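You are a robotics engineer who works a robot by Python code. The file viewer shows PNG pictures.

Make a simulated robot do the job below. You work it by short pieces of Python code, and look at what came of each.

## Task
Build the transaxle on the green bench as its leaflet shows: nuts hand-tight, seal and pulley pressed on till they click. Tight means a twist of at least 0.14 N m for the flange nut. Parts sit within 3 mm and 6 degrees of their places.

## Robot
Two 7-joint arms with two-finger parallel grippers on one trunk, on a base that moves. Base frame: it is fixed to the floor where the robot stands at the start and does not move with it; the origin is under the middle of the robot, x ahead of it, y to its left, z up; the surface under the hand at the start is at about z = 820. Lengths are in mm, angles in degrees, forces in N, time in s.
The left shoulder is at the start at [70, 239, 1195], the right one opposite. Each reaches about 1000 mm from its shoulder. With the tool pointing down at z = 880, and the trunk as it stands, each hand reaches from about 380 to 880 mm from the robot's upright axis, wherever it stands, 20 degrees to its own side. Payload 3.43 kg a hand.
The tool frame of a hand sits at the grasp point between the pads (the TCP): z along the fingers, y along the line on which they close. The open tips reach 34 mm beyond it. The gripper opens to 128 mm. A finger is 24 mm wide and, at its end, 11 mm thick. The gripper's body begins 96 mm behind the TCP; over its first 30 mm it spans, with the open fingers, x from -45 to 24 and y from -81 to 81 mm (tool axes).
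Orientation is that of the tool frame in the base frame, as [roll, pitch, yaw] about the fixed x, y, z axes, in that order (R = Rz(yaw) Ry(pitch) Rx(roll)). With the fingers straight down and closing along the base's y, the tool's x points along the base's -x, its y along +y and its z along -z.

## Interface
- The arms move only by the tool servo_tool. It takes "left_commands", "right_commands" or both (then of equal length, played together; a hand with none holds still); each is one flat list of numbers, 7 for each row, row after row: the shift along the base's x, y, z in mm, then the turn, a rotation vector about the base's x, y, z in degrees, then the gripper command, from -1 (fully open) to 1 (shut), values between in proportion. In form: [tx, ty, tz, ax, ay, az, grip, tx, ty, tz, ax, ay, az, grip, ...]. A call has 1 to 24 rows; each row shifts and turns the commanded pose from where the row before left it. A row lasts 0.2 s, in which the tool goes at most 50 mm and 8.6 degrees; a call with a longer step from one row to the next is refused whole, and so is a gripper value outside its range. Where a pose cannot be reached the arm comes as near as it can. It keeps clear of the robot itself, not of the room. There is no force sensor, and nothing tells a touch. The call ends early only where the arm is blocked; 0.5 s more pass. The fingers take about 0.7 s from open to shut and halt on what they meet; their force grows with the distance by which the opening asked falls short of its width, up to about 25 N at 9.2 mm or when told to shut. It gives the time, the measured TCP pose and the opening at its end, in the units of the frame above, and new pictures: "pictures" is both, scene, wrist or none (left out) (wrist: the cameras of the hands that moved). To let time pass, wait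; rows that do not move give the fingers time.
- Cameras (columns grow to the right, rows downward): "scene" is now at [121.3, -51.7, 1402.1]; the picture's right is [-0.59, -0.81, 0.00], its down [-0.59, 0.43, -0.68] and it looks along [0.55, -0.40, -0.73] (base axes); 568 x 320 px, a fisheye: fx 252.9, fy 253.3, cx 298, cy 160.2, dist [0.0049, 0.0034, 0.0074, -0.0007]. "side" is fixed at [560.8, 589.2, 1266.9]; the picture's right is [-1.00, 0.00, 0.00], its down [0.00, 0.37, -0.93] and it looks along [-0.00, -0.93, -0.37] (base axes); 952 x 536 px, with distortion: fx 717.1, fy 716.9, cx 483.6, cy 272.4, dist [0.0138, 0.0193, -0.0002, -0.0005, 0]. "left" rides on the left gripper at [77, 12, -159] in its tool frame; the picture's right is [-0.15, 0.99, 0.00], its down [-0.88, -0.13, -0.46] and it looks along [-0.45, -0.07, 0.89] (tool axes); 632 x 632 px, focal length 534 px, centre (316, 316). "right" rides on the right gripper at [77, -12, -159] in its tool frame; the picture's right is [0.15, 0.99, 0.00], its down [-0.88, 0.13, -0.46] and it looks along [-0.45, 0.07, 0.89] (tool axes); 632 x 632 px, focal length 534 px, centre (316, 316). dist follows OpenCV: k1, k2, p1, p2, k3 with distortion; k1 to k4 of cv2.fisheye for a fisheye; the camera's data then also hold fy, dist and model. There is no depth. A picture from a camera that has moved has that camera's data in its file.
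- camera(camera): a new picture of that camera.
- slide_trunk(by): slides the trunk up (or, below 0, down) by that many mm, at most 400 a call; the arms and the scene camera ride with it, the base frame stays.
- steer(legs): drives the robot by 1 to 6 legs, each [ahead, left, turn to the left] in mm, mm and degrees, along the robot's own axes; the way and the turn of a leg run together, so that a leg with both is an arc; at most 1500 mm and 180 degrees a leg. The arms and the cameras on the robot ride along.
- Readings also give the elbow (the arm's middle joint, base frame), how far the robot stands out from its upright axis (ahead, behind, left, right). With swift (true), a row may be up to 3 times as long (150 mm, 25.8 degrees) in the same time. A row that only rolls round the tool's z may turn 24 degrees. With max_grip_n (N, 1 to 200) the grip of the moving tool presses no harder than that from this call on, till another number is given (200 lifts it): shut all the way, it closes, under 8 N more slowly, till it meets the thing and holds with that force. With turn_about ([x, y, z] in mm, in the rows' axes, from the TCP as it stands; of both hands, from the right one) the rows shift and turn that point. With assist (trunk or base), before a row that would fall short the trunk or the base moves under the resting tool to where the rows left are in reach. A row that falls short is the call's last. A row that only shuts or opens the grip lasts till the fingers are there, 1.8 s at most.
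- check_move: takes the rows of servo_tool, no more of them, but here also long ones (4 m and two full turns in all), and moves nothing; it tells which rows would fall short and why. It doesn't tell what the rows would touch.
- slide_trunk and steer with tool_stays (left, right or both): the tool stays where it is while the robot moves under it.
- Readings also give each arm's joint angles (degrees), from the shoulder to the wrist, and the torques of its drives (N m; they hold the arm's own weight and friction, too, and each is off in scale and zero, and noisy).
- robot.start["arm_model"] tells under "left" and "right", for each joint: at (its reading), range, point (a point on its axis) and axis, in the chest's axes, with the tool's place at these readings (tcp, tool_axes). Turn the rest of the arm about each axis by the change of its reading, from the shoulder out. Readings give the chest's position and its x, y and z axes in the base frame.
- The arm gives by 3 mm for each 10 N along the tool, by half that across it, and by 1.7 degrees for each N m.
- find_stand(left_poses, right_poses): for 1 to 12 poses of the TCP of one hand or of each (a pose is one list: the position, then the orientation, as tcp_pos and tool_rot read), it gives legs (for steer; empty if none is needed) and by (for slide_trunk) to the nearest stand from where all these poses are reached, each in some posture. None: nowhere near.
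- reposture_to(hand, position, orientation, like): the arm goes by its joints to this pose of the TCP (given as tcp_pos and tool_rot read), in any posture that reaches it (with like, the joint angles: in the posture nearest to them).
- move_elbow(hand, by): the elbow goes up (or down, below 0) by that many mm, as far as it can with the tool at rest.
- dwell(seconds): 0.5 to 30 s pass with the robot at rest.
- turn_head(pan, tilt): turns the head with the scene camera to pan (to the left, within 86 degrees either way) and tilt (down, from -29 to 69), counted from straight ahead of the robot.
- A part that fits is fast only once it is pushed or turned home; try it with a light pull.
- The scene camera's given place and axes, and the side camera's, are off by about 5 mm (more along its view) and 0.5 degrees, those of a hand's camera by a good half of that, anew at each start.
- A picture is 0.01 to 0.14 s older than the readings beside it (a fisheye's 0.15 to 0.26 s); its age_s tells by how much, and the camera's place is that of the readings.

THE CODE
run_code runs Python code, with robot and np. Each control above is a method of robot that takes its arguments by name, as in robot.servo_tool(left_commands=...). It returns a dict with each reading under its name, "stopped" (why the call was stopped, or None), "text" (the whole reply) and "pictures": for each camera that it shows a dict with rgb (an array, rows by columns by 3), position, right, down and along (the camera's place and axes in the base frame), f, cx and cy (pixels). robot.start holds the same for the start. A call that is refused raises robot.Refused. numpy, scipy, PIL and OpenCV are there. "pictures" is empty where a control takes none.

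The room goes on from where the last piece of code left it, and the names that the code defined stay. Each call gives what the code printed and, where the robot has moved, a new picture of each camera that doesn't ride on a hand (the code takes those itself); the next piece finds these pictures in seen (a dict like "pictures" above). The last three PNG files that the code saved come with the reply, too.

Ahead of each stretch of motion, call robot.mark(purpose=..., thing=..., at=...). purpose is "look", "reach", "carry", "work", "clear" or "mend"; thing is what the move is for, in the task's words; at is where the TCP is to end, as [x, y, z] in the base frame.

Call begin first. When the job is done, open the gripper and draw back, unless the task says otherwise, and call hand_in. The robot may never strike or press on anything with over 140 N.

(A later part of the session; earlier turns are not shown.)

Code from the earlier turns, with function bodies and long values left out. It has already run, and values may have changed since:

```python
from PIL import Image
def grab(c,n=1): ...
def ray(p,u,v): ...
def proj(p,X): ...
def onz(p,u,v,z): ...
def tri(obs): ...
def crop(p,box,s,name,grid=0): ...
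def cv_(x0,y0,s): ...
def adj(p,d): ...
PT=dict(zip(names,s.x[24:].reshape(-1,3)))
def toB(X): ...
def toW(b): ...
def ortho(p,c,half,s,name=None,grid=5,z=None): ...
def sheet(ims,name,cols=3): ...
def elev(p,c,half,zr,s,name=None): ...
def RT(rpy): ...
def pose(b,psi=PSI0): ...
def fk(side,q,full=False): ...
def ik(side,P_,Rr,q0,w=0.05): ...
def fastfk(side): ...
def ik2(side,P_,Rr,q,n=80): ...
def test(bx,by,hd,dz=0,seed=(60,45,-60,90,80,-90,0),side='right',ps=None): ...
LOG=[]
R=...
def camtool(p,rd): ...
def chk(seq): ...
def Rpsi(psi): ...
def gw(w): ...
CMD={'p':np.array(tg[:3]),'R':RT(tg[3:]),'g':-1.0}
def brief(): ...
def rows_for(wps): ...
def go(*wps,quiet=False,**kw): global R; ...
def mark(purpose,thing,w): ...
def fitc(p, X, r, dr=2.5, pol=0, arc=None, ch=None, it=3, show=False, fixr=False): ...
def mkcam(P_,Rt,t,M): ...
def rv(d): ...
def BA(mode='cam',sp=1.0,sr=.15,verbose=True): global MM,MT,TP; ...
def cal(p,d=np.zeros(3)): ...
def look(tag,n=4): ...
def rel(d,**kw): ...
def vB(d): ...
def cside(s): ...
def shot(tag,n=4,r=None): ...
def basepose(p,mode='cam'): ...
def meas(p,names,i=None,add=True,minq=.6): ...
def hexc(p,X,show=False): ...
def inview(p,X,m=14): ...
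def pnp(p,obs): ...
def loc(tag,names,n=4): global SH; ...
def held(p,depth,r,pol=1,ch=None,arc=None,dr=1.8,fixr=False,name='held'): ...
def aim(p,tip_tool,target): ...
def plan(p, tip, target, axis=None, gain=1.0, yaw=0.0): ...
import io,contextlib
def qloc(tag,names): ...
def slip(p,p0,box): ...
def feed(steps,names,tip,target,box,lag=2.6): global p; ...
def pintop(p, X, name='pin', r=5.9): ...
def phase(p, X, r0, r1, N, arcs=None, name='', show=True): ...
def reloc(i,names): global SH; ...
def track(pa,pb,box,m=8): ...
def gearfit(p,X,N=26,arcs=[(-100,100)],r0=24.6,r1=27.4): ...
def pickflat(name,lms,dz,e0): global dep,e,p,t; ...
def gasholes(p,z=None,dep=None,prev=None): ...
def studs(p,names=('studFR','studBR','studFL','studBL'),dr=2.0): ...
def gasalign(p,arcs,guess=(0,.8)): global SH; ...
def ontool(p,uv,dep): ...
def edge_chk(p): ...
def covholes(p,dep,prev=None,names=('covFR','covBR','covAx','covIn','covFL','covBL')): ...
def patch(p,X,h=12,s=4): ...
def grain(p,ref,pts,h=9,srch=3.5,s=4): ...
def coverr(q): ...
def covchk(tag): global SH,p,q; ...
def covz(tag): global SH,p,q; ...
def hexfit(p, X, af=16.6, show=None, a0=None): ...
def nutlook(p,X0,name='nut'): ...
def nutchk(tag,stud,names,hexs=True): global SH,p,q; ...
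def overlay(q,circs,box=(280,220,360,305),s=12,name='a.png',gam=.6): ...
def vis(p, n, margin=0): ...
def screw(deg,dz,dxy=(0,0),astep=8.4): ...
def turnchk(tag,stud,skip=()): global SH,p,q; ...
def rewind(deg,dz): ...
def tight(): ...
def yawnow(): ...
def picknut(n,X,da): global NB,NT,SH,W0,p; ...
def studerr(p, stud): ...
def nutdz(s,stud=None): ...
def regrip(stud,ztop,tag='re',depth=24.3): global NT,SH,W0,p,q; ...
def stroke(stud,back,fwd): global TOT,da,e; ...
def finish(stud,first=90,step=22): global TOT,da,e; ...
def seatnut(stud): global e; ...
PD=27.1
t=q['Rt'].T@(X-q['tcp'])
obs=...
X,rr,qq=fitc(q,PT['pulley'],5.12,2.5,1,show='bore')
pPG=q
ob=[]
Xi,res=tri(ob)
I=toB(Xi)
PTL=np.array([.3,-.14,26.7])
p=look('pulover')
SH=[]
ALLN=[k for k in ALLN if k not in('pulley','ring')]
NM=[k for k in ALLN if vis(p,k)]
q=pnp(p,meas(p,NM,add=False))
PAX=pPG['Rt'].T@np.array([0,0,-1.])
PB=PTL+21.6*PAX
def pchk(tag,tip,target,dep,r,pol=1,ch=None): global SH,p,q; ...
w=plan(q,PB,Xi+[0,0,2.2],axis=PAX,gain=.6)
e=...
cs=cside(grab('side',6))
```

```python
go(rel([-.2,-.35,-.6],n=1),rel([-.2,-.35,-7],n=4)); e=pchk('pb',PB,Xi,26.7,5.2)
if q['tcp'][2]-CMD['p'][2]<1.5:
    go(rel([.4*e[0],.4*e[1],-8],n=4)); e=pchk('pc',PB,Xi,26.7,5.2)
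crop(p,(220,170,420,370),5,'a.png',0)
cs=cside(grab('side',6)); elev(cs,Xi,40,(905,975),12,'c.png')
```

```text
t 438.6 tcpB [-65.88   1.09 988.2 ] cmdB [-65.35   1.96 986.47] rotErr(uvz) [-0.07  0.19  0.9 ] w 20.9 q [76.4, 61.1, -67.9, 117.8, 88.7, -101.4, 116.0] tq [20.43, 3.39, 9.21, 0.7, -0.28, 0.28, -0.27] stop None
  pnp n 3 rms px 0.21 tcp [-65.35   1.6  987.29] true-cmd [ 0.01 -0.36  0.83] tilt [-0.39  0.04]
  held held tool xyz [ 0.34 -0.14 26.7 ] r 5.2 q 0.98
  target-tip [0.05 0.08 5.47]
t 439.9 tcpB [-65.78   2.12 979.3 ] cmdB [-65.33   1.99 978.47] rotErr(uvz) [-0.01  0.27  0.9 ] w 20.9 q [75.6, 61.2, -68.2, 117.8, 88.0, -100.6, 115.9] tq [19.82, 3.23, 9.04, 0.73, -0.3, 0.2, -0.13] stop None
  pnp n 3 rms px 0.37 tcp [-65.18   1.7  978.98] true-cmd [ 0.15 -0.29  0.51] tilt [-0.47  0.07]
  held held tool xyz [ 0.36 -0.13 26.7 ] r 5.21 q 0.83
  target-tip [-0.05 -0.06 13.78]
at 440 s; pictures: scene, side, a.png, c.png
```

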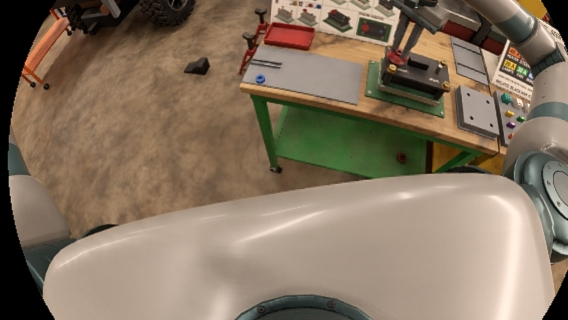

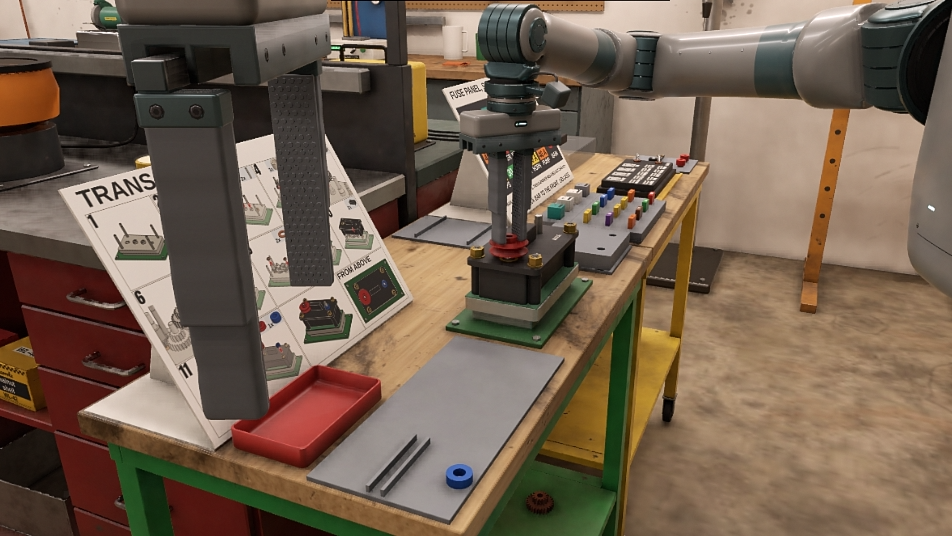

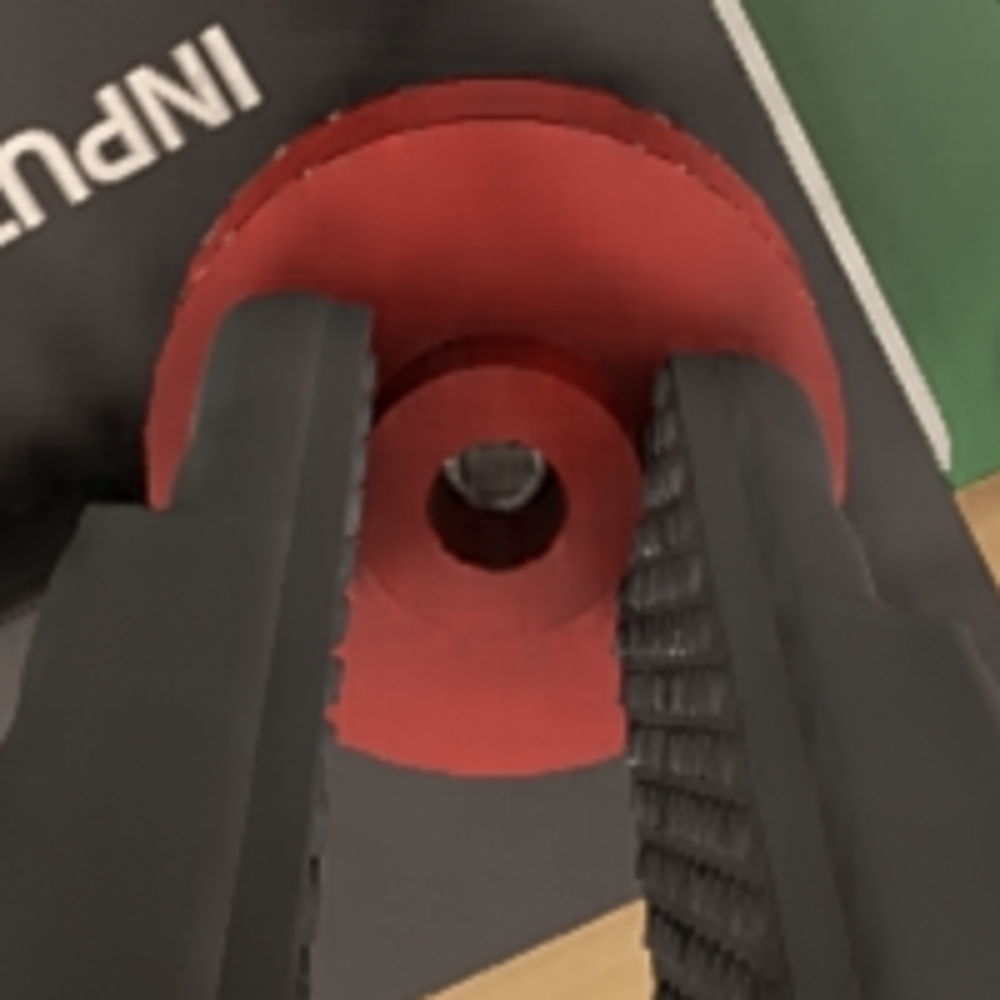

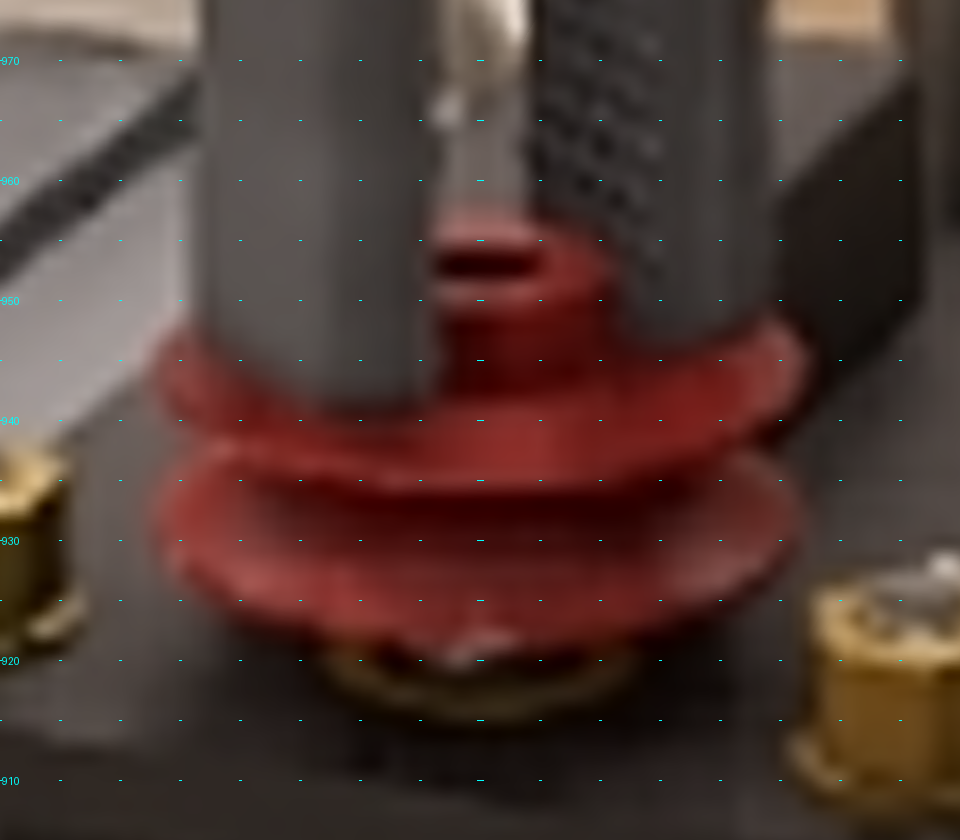

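```python
mark('work','pulley',CMD['p']+[0,0,-8])
for dz in (-5,-3,-3,-3):
    go(rel([0,0,dz],n=3)); e=pchk('pp',PB,Xi,26.7,5.2); print('   bottom z',round((q['tcp']+q['Rt']@PB)[2],2),'lag',round(q['tcp'][2]-CMD['p'][2]-.6,2))
crop(p,(220,170,420,370),5,'a.png',0)
cs=cside(grab('side',6)); elev(cs,Xi,40,(905,975),12,'c.png')
```

```text
t 441.0 tcpB [-65.86   1.54 973.9 ] cmdB [-65.33   1.99 973.47] rotErr(uvz) [-0.07  0.19  0.9 ] w 20.9 q [75.0, 61.2, -68.4, 117.8, 87.4, -100.1, 115.8] tq [20.02, 4.32, 8.35, 0.2, -0.12, 0.22, -0.13] stop None
  pnp n 3 rms px 0.28 tcp [-65.34   1.81 973.53] true-cmd [-0.01 -0.18  0.06] tilt [-0.41  0.04]
  held held tool xyz [ 0.44 -0.16 26.7 ] r 5.26 q 0.86
  target-tip [ 0.06 -0.14 19.23]
   bottom z 925.23 lag -0.54
t 441.8 tcpB [-66.72   1.27 973.7 ] cmdB [-65.33   1.99 970.47] rotErr(uvz) [0.01 0.13 0.9 ] w 20.9 q [74.9, 61.2, -68.4, 117.8, 87.3, -100.0, 115.8] tq [19.38, 3.34, 8.02, 0.78, -0.32, 0.16, -0.16] stop None
  pnp n 3 rms px 0.24 tcp [-65.44   1.67 973.12] true-cmd [-0.1  -0.32  2.65] tilt [-0.33  0.08]
  held held tool xyz [ 0.46 -0.14 26.7 ] r 5.28 q 0.81
  target-tip [ 0.09 -0.03 19.64]
   bottom z 924.82 lag 2.05
t 442.6 tcpB [-66.82   0.25 972.  ] cmdB [-65.33   1.99 967.47] rotErr(uvz) [0.08 0.07 0.9 ] w 20.9 q [74.8, 61.1, -68.5, 117.8, 87.0, -100.1, 115.8] tq [16.57, 2.66, 6.25, 0.19, -0.26, 0.37, -0.2] stop None
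  pnp n 3 rms px 0.3 tcp [-65.78   1.38 971.51] true-cmd [-0.44 -0.61  4.04] tilt [-0.25  0.15]
  held held tool xyz [ 0.4  -0.14 26.7 ] r 5.29 q 0.94
  target-tip [ 0.36  0.2  21.25]
   bottom z 923.21 lag 3.44
t 443.6 tcpB [-66.9    0.43 971.9 ] cmdB [-65.33   1.99 964.47] rotErr(uvz) [0.08 0.07 0.9 ] w 20.9 q [76.9, 61.2, -70.6, 117.5, 87.8, -99.4, 115.8] tq [15.12, 1.63, 3.77, -0.08, -0.43, 0.75, -0.13] stop None
  pnp n 3 rms px 0.36 tcp [-65.88   1.62 971.37] true-cmd [-0.55 -0.37  6.9 ] tilt [-0.23  0.14]
  held held tool xyz [ 0.37 -0.14 26.7 ] r 5.29 q 0.96
  target-tip [ 0.45 -0.03 21.39]
   bottom z 923.07 lag 6.3
at 444 s; pictures: scene, side, a.png, c.png
```

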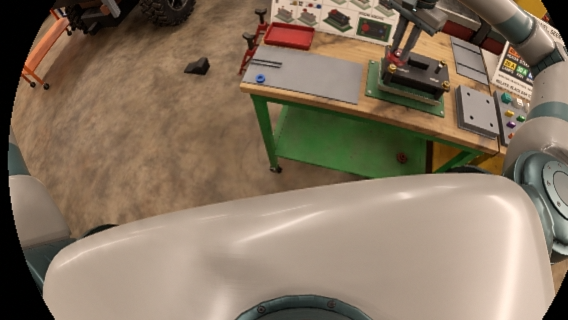

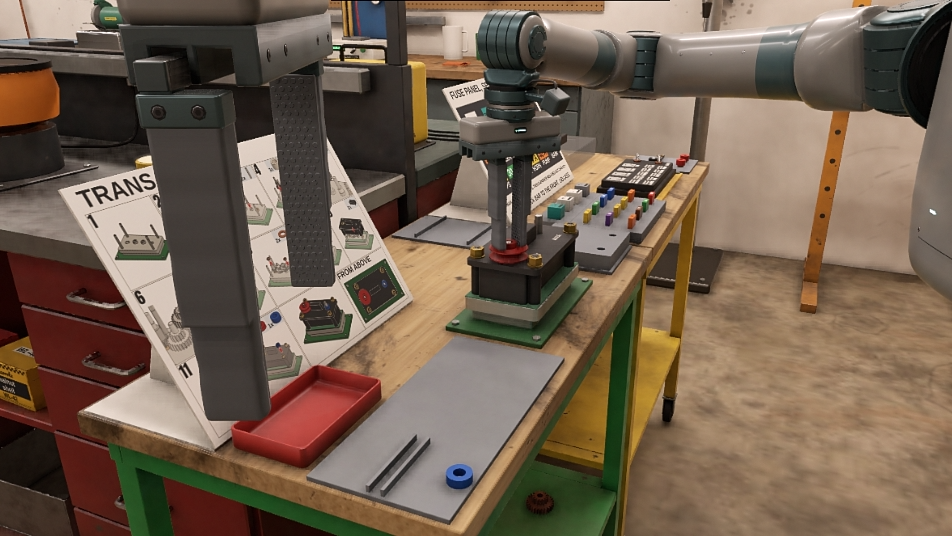

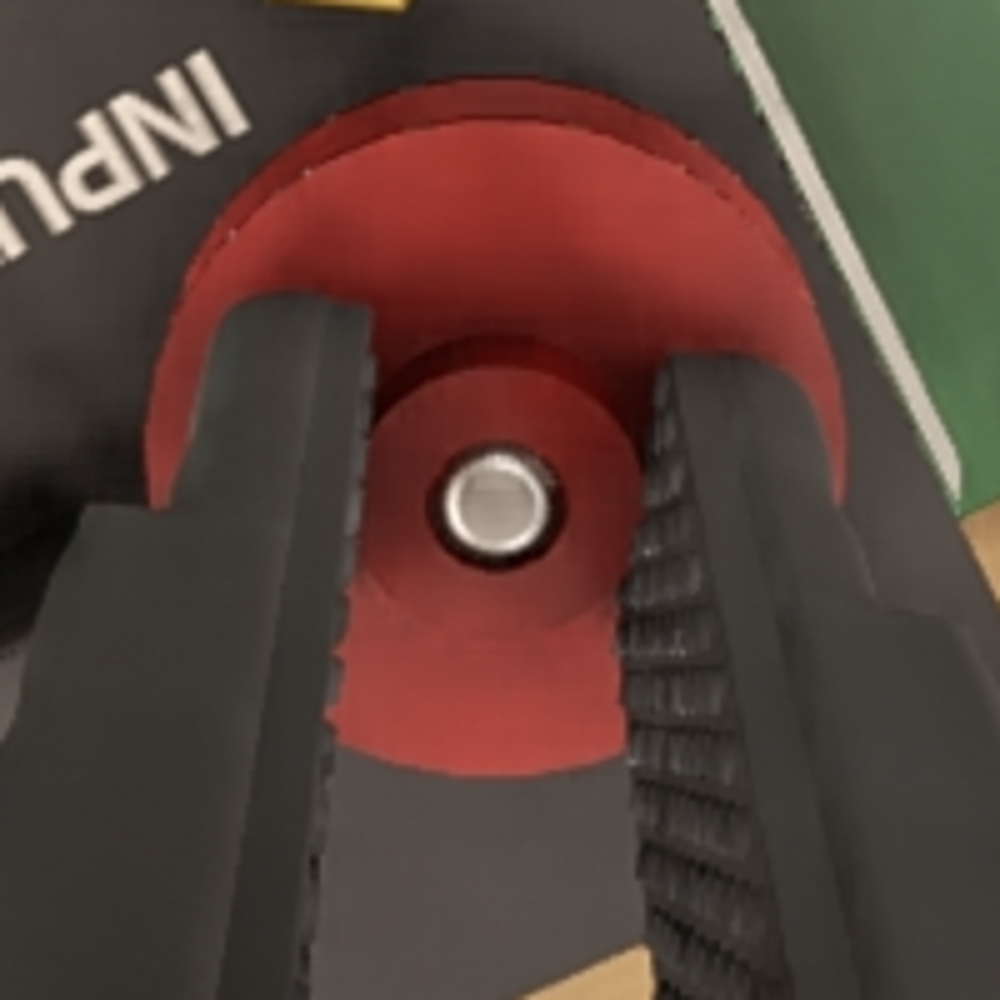

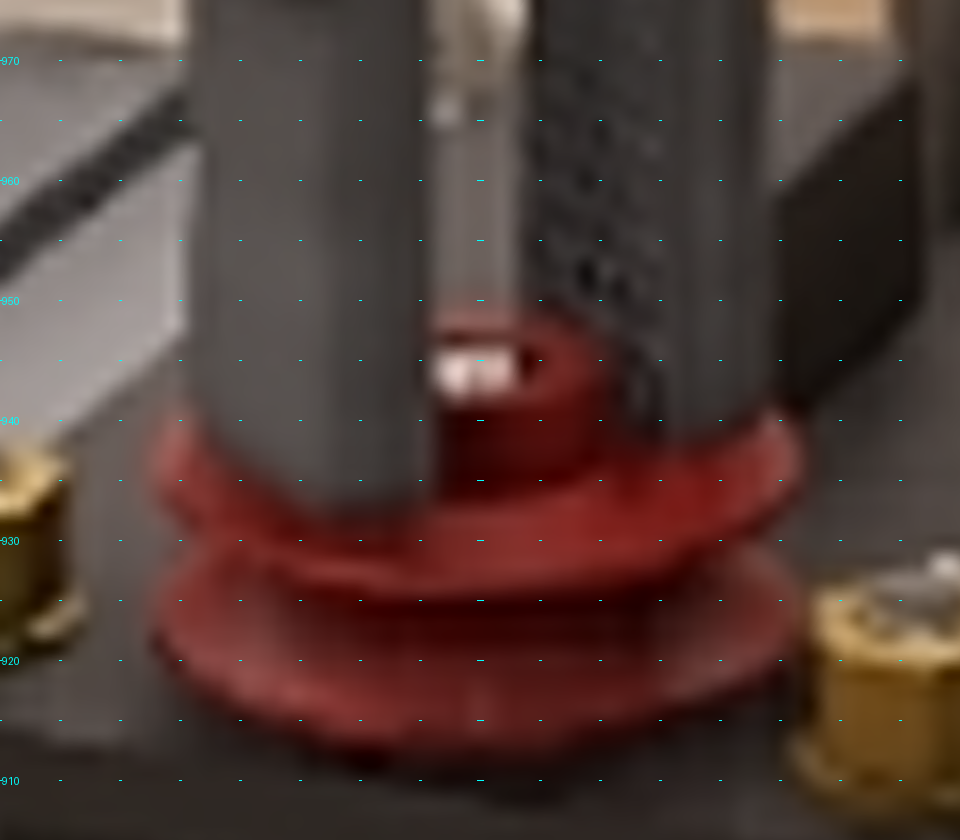

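```python
go(rel([-.2,-.2,6.3],n=3),rel([-.2,-.2,8.8],n=3)); e=pchk('ppull',PB,Xi,26.7,5.2); print('   bottom z',round((q['tcp']+q['Rt']@PB)[2],2),'lag',round(q['tcp'][2]-CMD['p'][2]-.6,2))
crop(p,(220,170,420,370),5,'a.png',0)
cs=cside(grab('side',6)); elev(cs,Xi,40,(905,975),12,'c.png')
```

```text
t 444.8 tcpB [-66.89   0.65 972.1 ] cmdB [-65.53   1.79 973.27] rotErr(uvz) [-0.06  0.05  0.9 ] w 20.9 q [77.0, 61.3, -70.6, 117.7, 88.1, -99.5, 116.0] tq [21.96, 3.73, 9.77, 0.16, -0.13, 0.22, -0.22] stop None
  pnp n 3 rms px 0.27 tcp [-65.91   1.78 971.78] true-cmd [-0.38 -0.01 -1.49] tilt [-0.23  0.  ]
  held held tool xyz [ 0.35 -0.14 26.7 ] r 5.28 q 0.92
  target-tip [ 0.48 -0.07 20.98]
   bottom z 923.48 lag -2.09
at 445 s; pictures: scene, side, a.png, c.png
```

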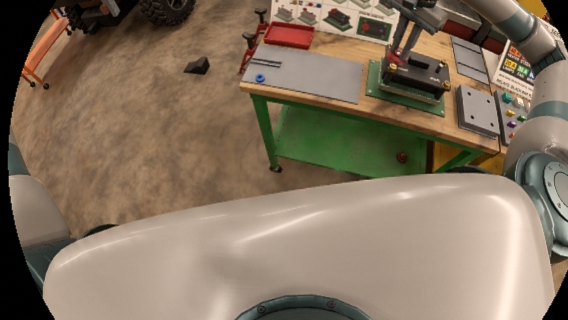

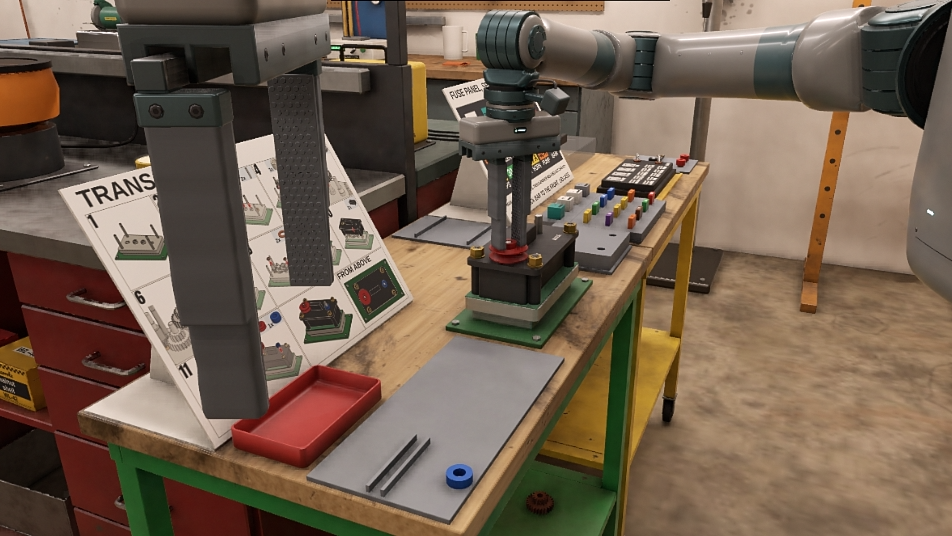

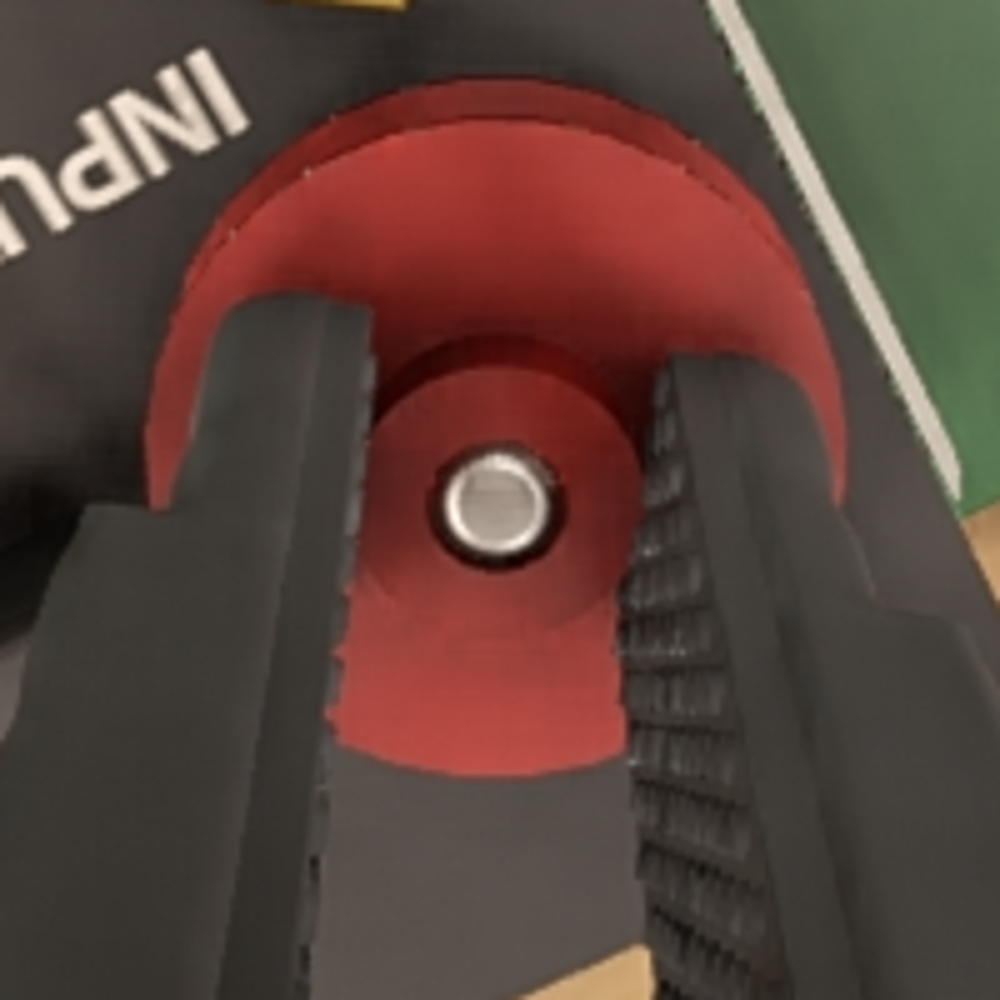

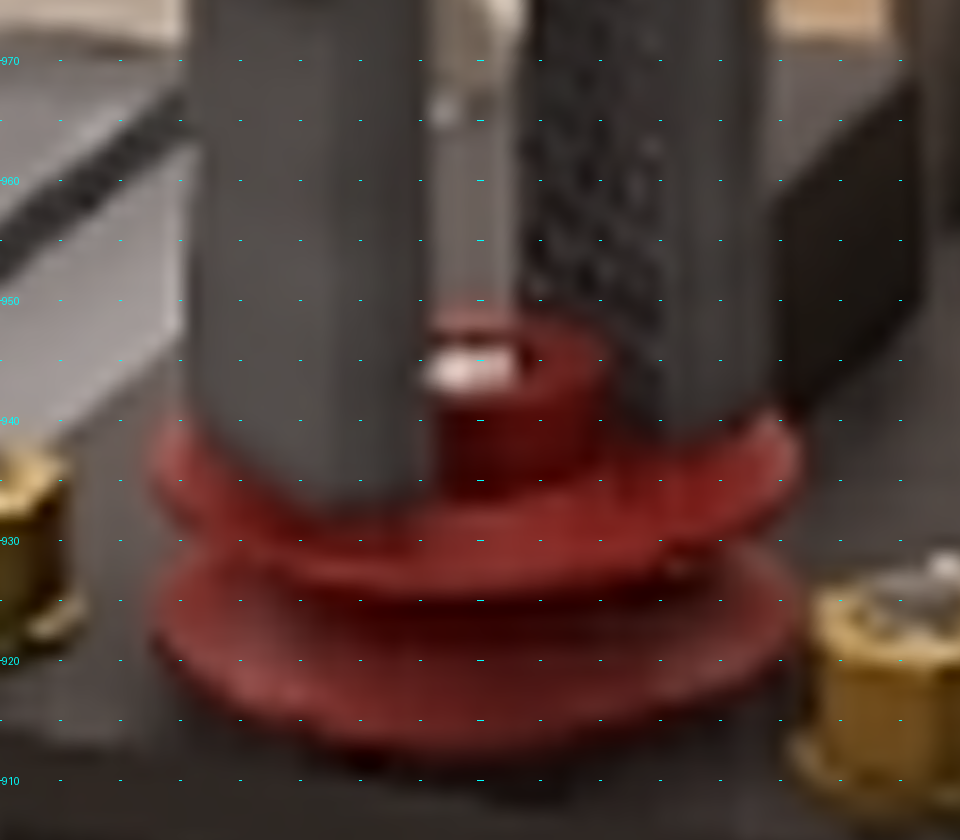

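```python
go(rel([0,0,1.6],n=2)); e=pchk('ppull2',PB,Xi,26.7,5.2); print('   bottom z',round((q['tcp']+q['Rt']@PB)[2],2),'lag',round(q['tcp'][2]-CMD['p'][2]-.6,2))
crop(p,(220,170,420,370),5,'a.png',0)
cs=cside(grab('side',6)); elev(cs,Xi,40,(905,975),12,'c.png')
```

```text
t 445.3 tcpB [-66.57   1.67 973.4 ] cmdB [-65.53   1.79 974.87] rotErr(uvz) [-0.01  0.27  0.9 ] w 20.9 q [77.1, 61.3, -70.5, 117.8, 88.2, -99.5, 116.0] tq [23.53, 2.35, 11.12, 0.81, -0.17, 0.03, -0.21] stop None
  pnp n 3 rms px 0.33 tcp [-65.67   1.76 972.59] true-cmd [-0.14 -0.03 -2.28] tilt [-0.38  0.01]
  held held tool xyz [ 0.37 -0.12 26.7 ] r 5.27 q 0.94
  target-tip [ 0.37 -0.06 20.18]
   bottom z 924.29 lag -2.88
at 445 s; pictures: scene, side, a.png, c.png
```

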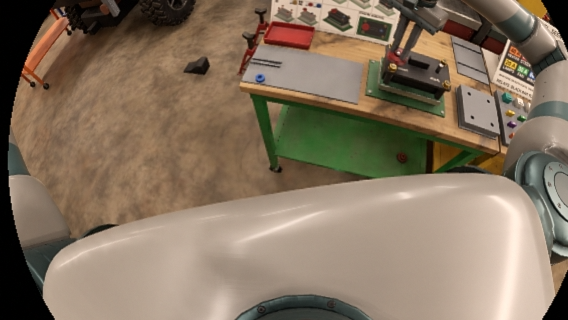

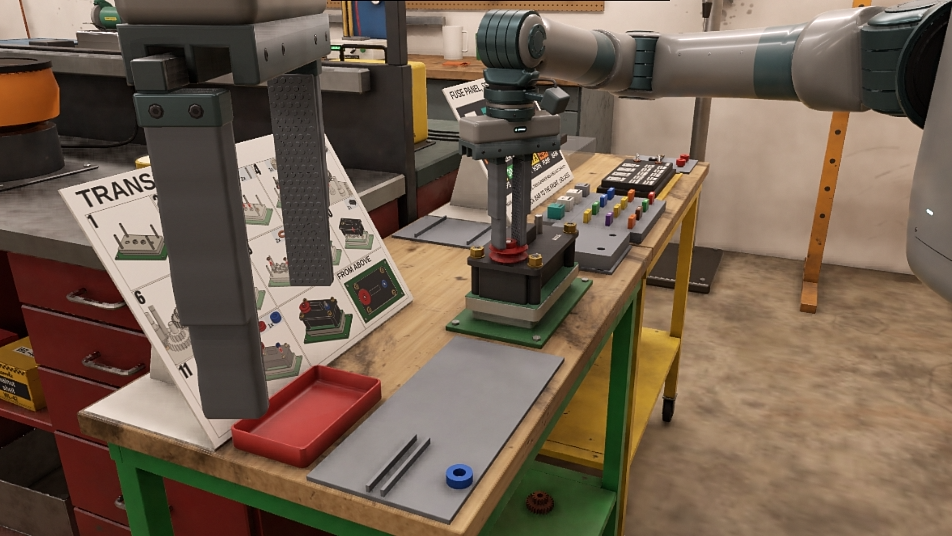

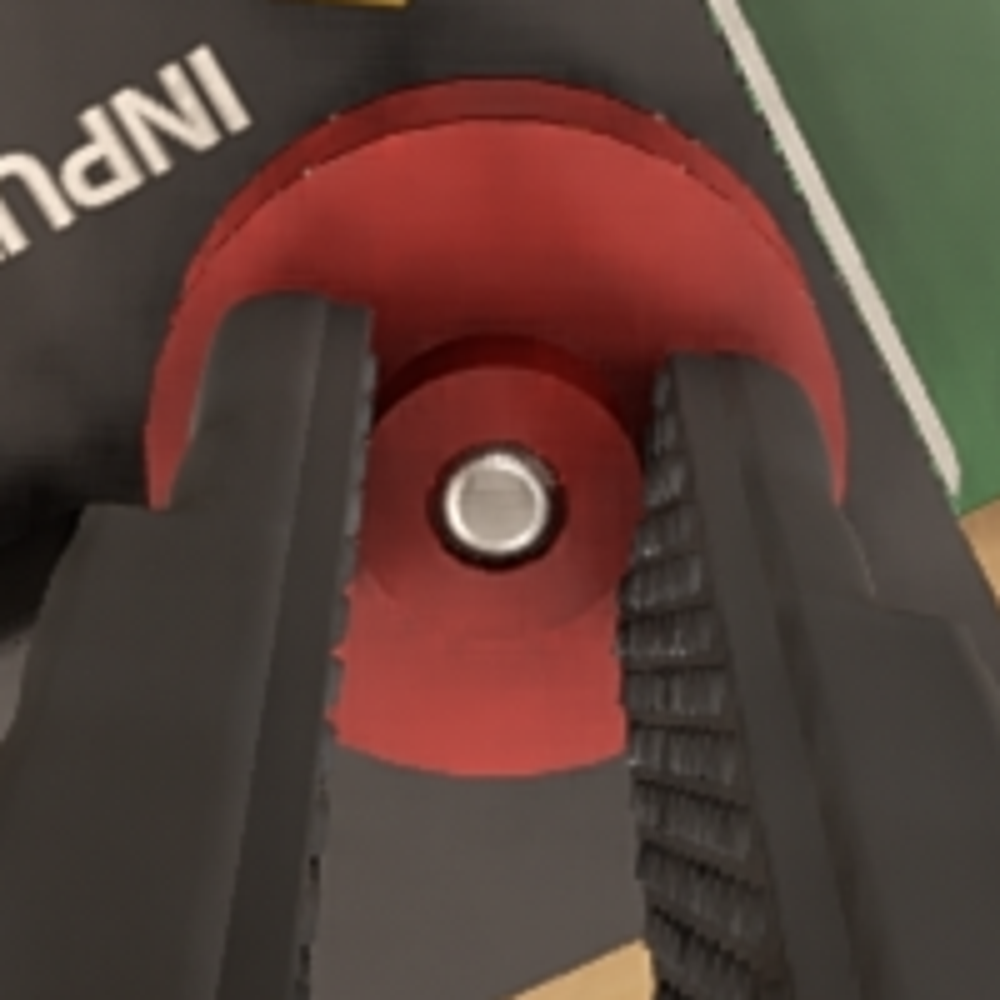

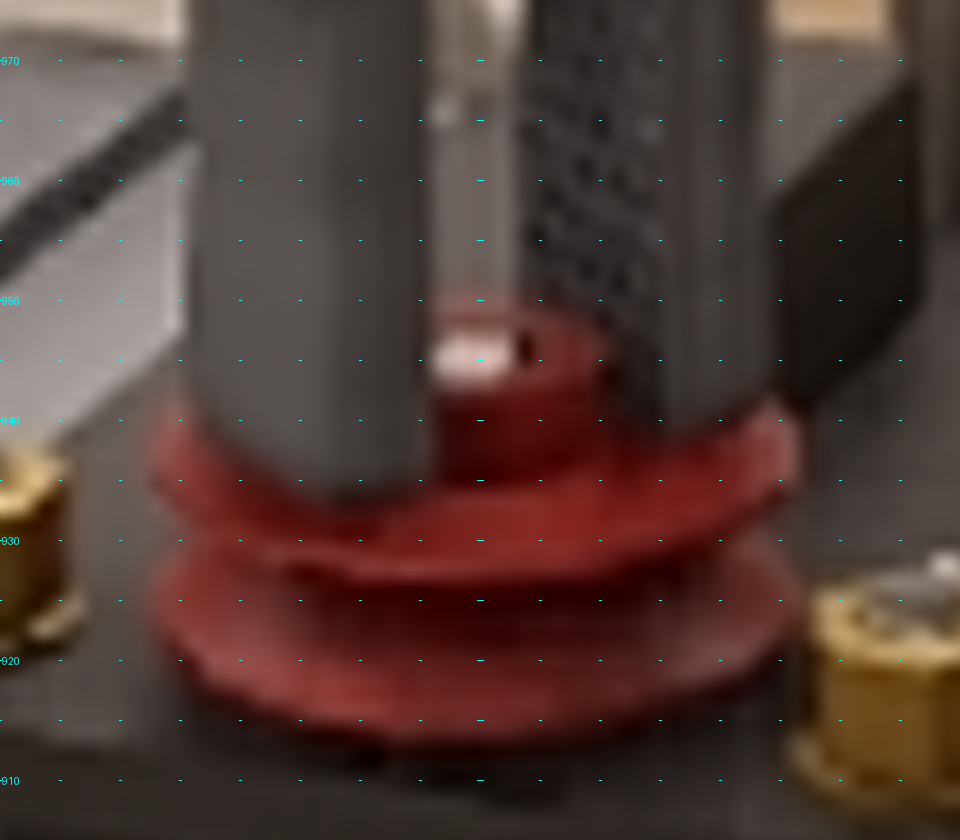

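```python
go(rel([0,0,-5.0],n=3)); e=pchk('pset',PB,Xi,26.7,5.2); print('   bottom z',round((q['tcp']+q['Rt']@PB)[2],2))
mark('clear','pulley',CMD['p']+[0,0,40])
go(rel([0,0,1.2],g=gw(38),n=1),rel([0,0,2],n=1),rel([-3,-1,40],n=2),quiet=True)
p=look('pdone'); crop(p,(220,130,420,330),5,'a.png',0)
Sx=toB(PT['seal'])
mark('reach','seal',toW([Sx[0],Sx[1],862.5]))
go(dict(p=toW([-200,-45,1008]),step=45,g=gw(40)),dict(p=toW([Sx[0]+25,Sx[1]+5,950]),step=45),dict(p=toW([Sx[0]+1,Sx[1],910]),step=30),dict(p=toW([Sx[0],Sx[1],893]),n=2))
p=look('sealhov'); SH=[]
BC=(-1,0,1)
X,rr,qq=fitc(p,PT['seal'],6.2,3,1,show='bore'); print(toB(X),rr,qq,p['Rt'].T@(X-p['tcp']))
Xo,ro,qo=fitc(p,X,13,1.5,-1,ch=BC,show='outer'); print(vB(Xo-X),ro,qo)
sheet(SH,'s.png',4); Image.fromarray(p['rgb'].astype(np.uint8)).save('b.png')
```

```text
t 446.2 tcpB [-67.05   1.78 972.1 ] cmdB [-65.53   1.79 969.87] rotErr(uvz) [0.07 0.21 0.9 ] w 20.9 q [76.9, 61.3, -70.5, 117.7, 87.9, -99.4, 116.0] tq [19.92, 2.33, 7.81, -0.42, -0.31, 0.35, -0.22] stop None
  pnp n 3 rms px 0.34 tcp [-65.8    1.72 971.58] true-cmd [-0.27 -0.07  1.71] tilt [-0.34  0.1 ]
  held held tool xyz [ 0.37 -0.13 26.7 ] r 5.27 q 0.96
  target-tip [ 0.47 -0.1  21.18]
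   bottom z 923.28
t 451.3 tcpB [-420.83  -90.92  894.4 ] cmdB [-421.91  -90.5   893.  ] rotErr(uvz) [0.01 0.13 0.8 ] w 40.1 q [77.9, 14.1, -83.4, 95.6, 78.3, -94.2, 141.2] tq [27.3, -1.64, 9.18, 1.72, 0.08, 0.33, -0.14] stop None
[-422.91  -90.65  836.46] 6.2121993650935865 (0.0527919236179093, 1.0) [ 0.76  1.24 57.7 ]
[ 0.01 -0.03  0.  ] 13.019015630011962 (0.04639598767774, 0.9444444444444444)
at 451 s; pictures: scene, side, a.png, s.png, b.png
```

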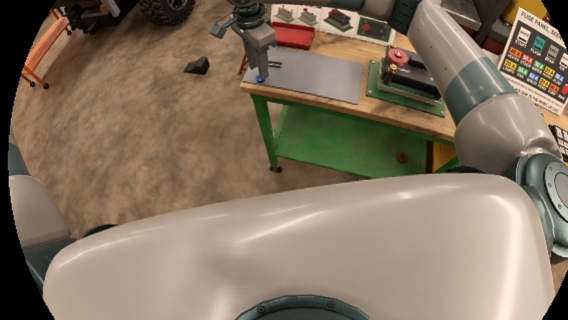

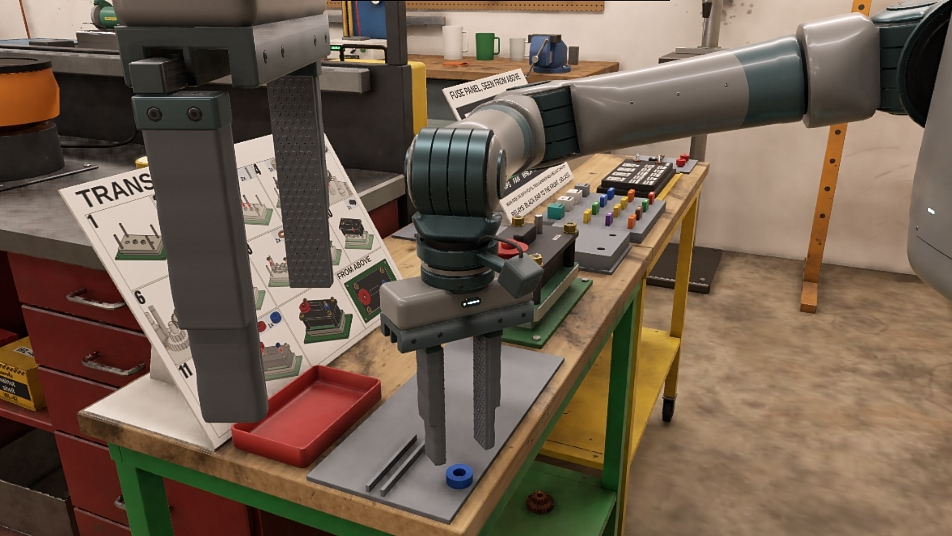

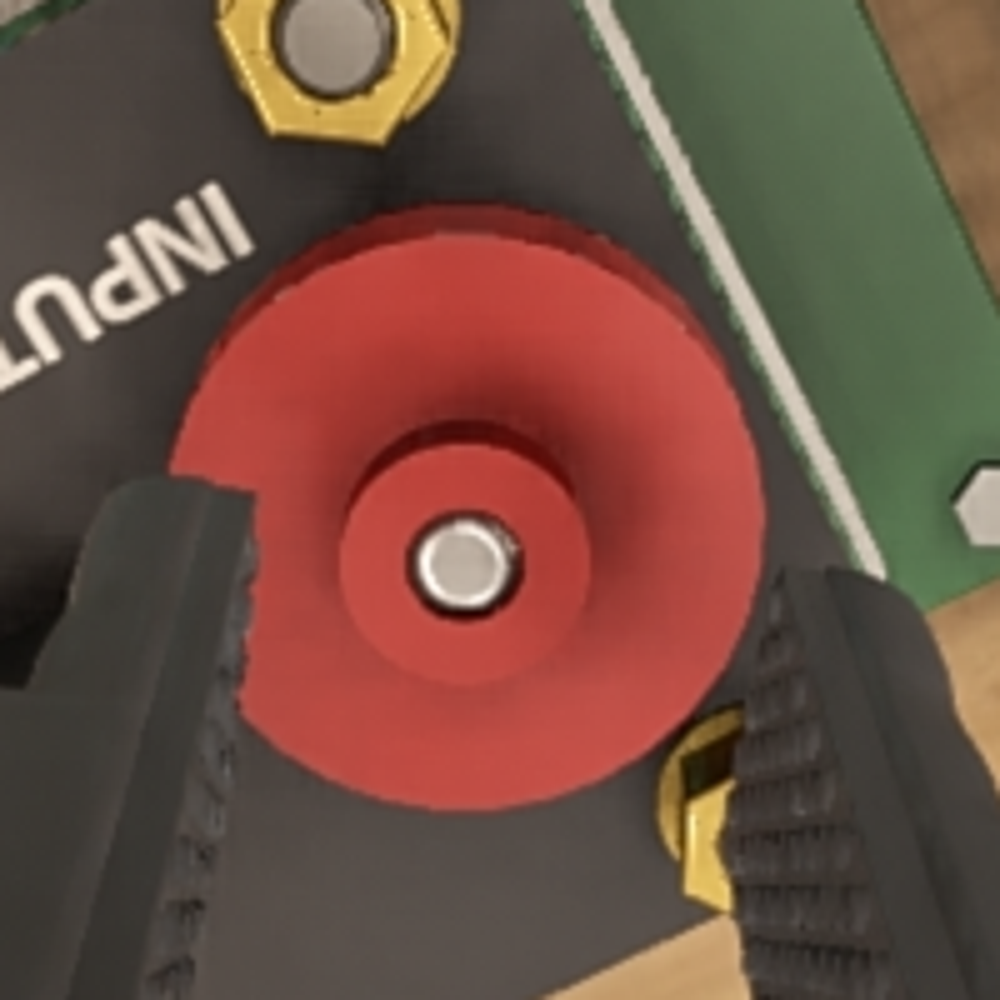

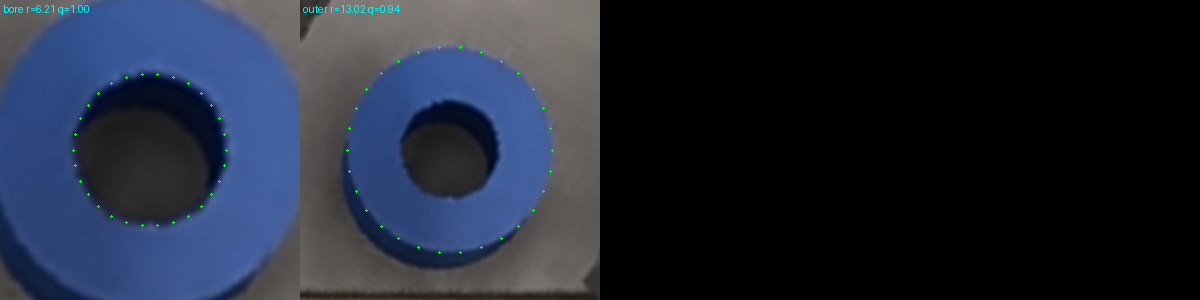

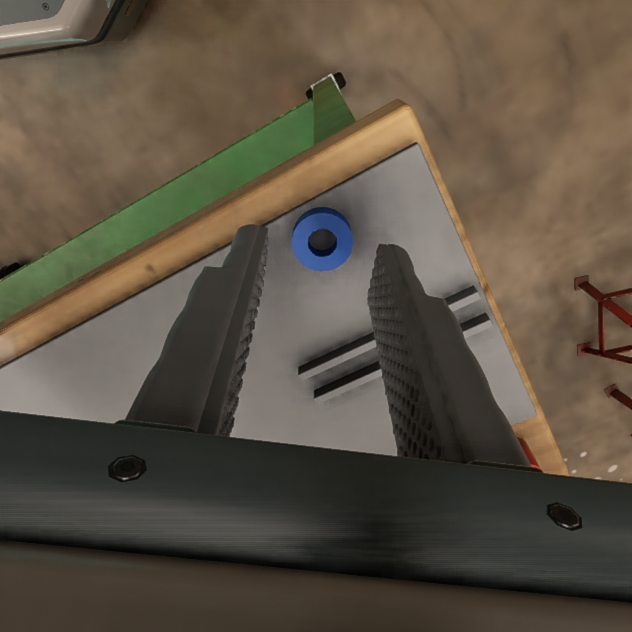

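```python
SD=26.9
w=plan(p,[0,-.1,SD],X,axis=[0,0,1],gain=.8)
go(dict(p=w['p']+[0,0,8],R=w['R'],n=2),dict(p=w['p'],g=gw(36),n=2))
p=look('sealdown'); SH=[]
X,rr,qq=fitc(p,PT['seal'],6.2,3,1,show='bore'); t=p['Rt'].T@(X-p['tcp']); print(t,rr,qq)
assert np.hypot(t[0],t[1])<2.5
w=plan(p,[0,-.1,SD],X,gain=.6)
go(dict(p=w['p'],g=gw(31),n=2),dict(g=1,n=1),dict(n=3))
p=look('sealgrip'); pSG=p
X,rr,qq=fitc(p,PT['seal'],6.2,3,1,show='bore'); ST=p['Rt'].T@(X-p['tcp']); print(ST,rr,qq)
assert 24.5<R['right_gripper_width']<26.5
SAX=p['Rt'].T@np.array([0,0,-1.]); SB=ST+9.6*SAX
A=toB(PT['axT']); print(A)
mark('carry','seal',toW([A[0],A[1],957]))
go(rel([0,0,15],n=1),dict(p=toW([-370,-80,970]),step=45),dict(p=toW([-190,-45,1010]),step=45),dict(p=toW([A[0]-25,A[1]-4,1010]),step=45),dict(p=toW([A[0]-4,A[1]-.5,1002]),n=1),dict(p=toW([A[0]-.3,A[1],992]),n=3))
p=look('sealover'); NM=[k for k in ALLN if vis(p,k)]; print(NM)
e=pchk('sealover',SB,PT['axT'],ST[2],6.2)
sheet(SH,'s.png',6)
Image.fromarray(p['rgb'].astype(np.uint8)).resize((1264,1264),Image.LANCZOS).save('a.png')
```

```text
t 452.6 tcpB [-424.49  -90.78  862.9 ] cmdB [-423.42  -90.32  862.21] rotErr(uvz) [-0.04 -0.1   0.8 ] w 36.4 q [75.6, 13.3, -84.8, 93.5, 75.9, -92.7, 140.1] tq [27.79, -1.21, 9.44, 2.3, -0.11, 0.24, -0.17] stop None
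[-0.06 -1.7  26.35] 6.258784252119418 (0.0486157284309523, 1.0)
t 454.4 tcpB [-423.32  -92.45  861.9 ] cmdB [-422.64  -90.87  862.76] rotErr(uvz) [-0.1  -0.18  0.8 ] w 24.8 q [75.6, 13.3, -84.8, 93.6, 75.9, -92.9, 140.3] tq [28.14, -1.14, 9.22, 1.87, -0.01, 0.24, -0.12] stop None
[-0.07 -0.14 26.12] 6.261874794949828 (0.05254562881929559, 1.0)
[ 55.72   0.8  948.7 ]
t 459.4 tcpB [ 55.18  -0.27 991.7 ] cmdB [ 55.42   0.8  992.  ] rotErr(uvz) [-0.1  -0.18  0.8 ] w 24.8 q [78.0, 77.1, -70.6, 119.0, 91.1, -98.2, 102.4] tq [16.46, 2.58, 8.95, 0.45, 0.05, 0.23, -0.1] stop None
['boltFR', 'studFR']
  pnp n 2 rms px 0.07 tcp [ 55.3   -0.4  991.02] true-cmd [-0.12 -1.2  -0.98] tilt [ 0.35 -0.02]
  held held tool xyz [-0.17 -0.18 26.12] r 6.24 q 0.87
  target-tip [ 0.11  1.22 -6.6 ]
at 459 s; pictures: scene, side, s.png, a.png
```

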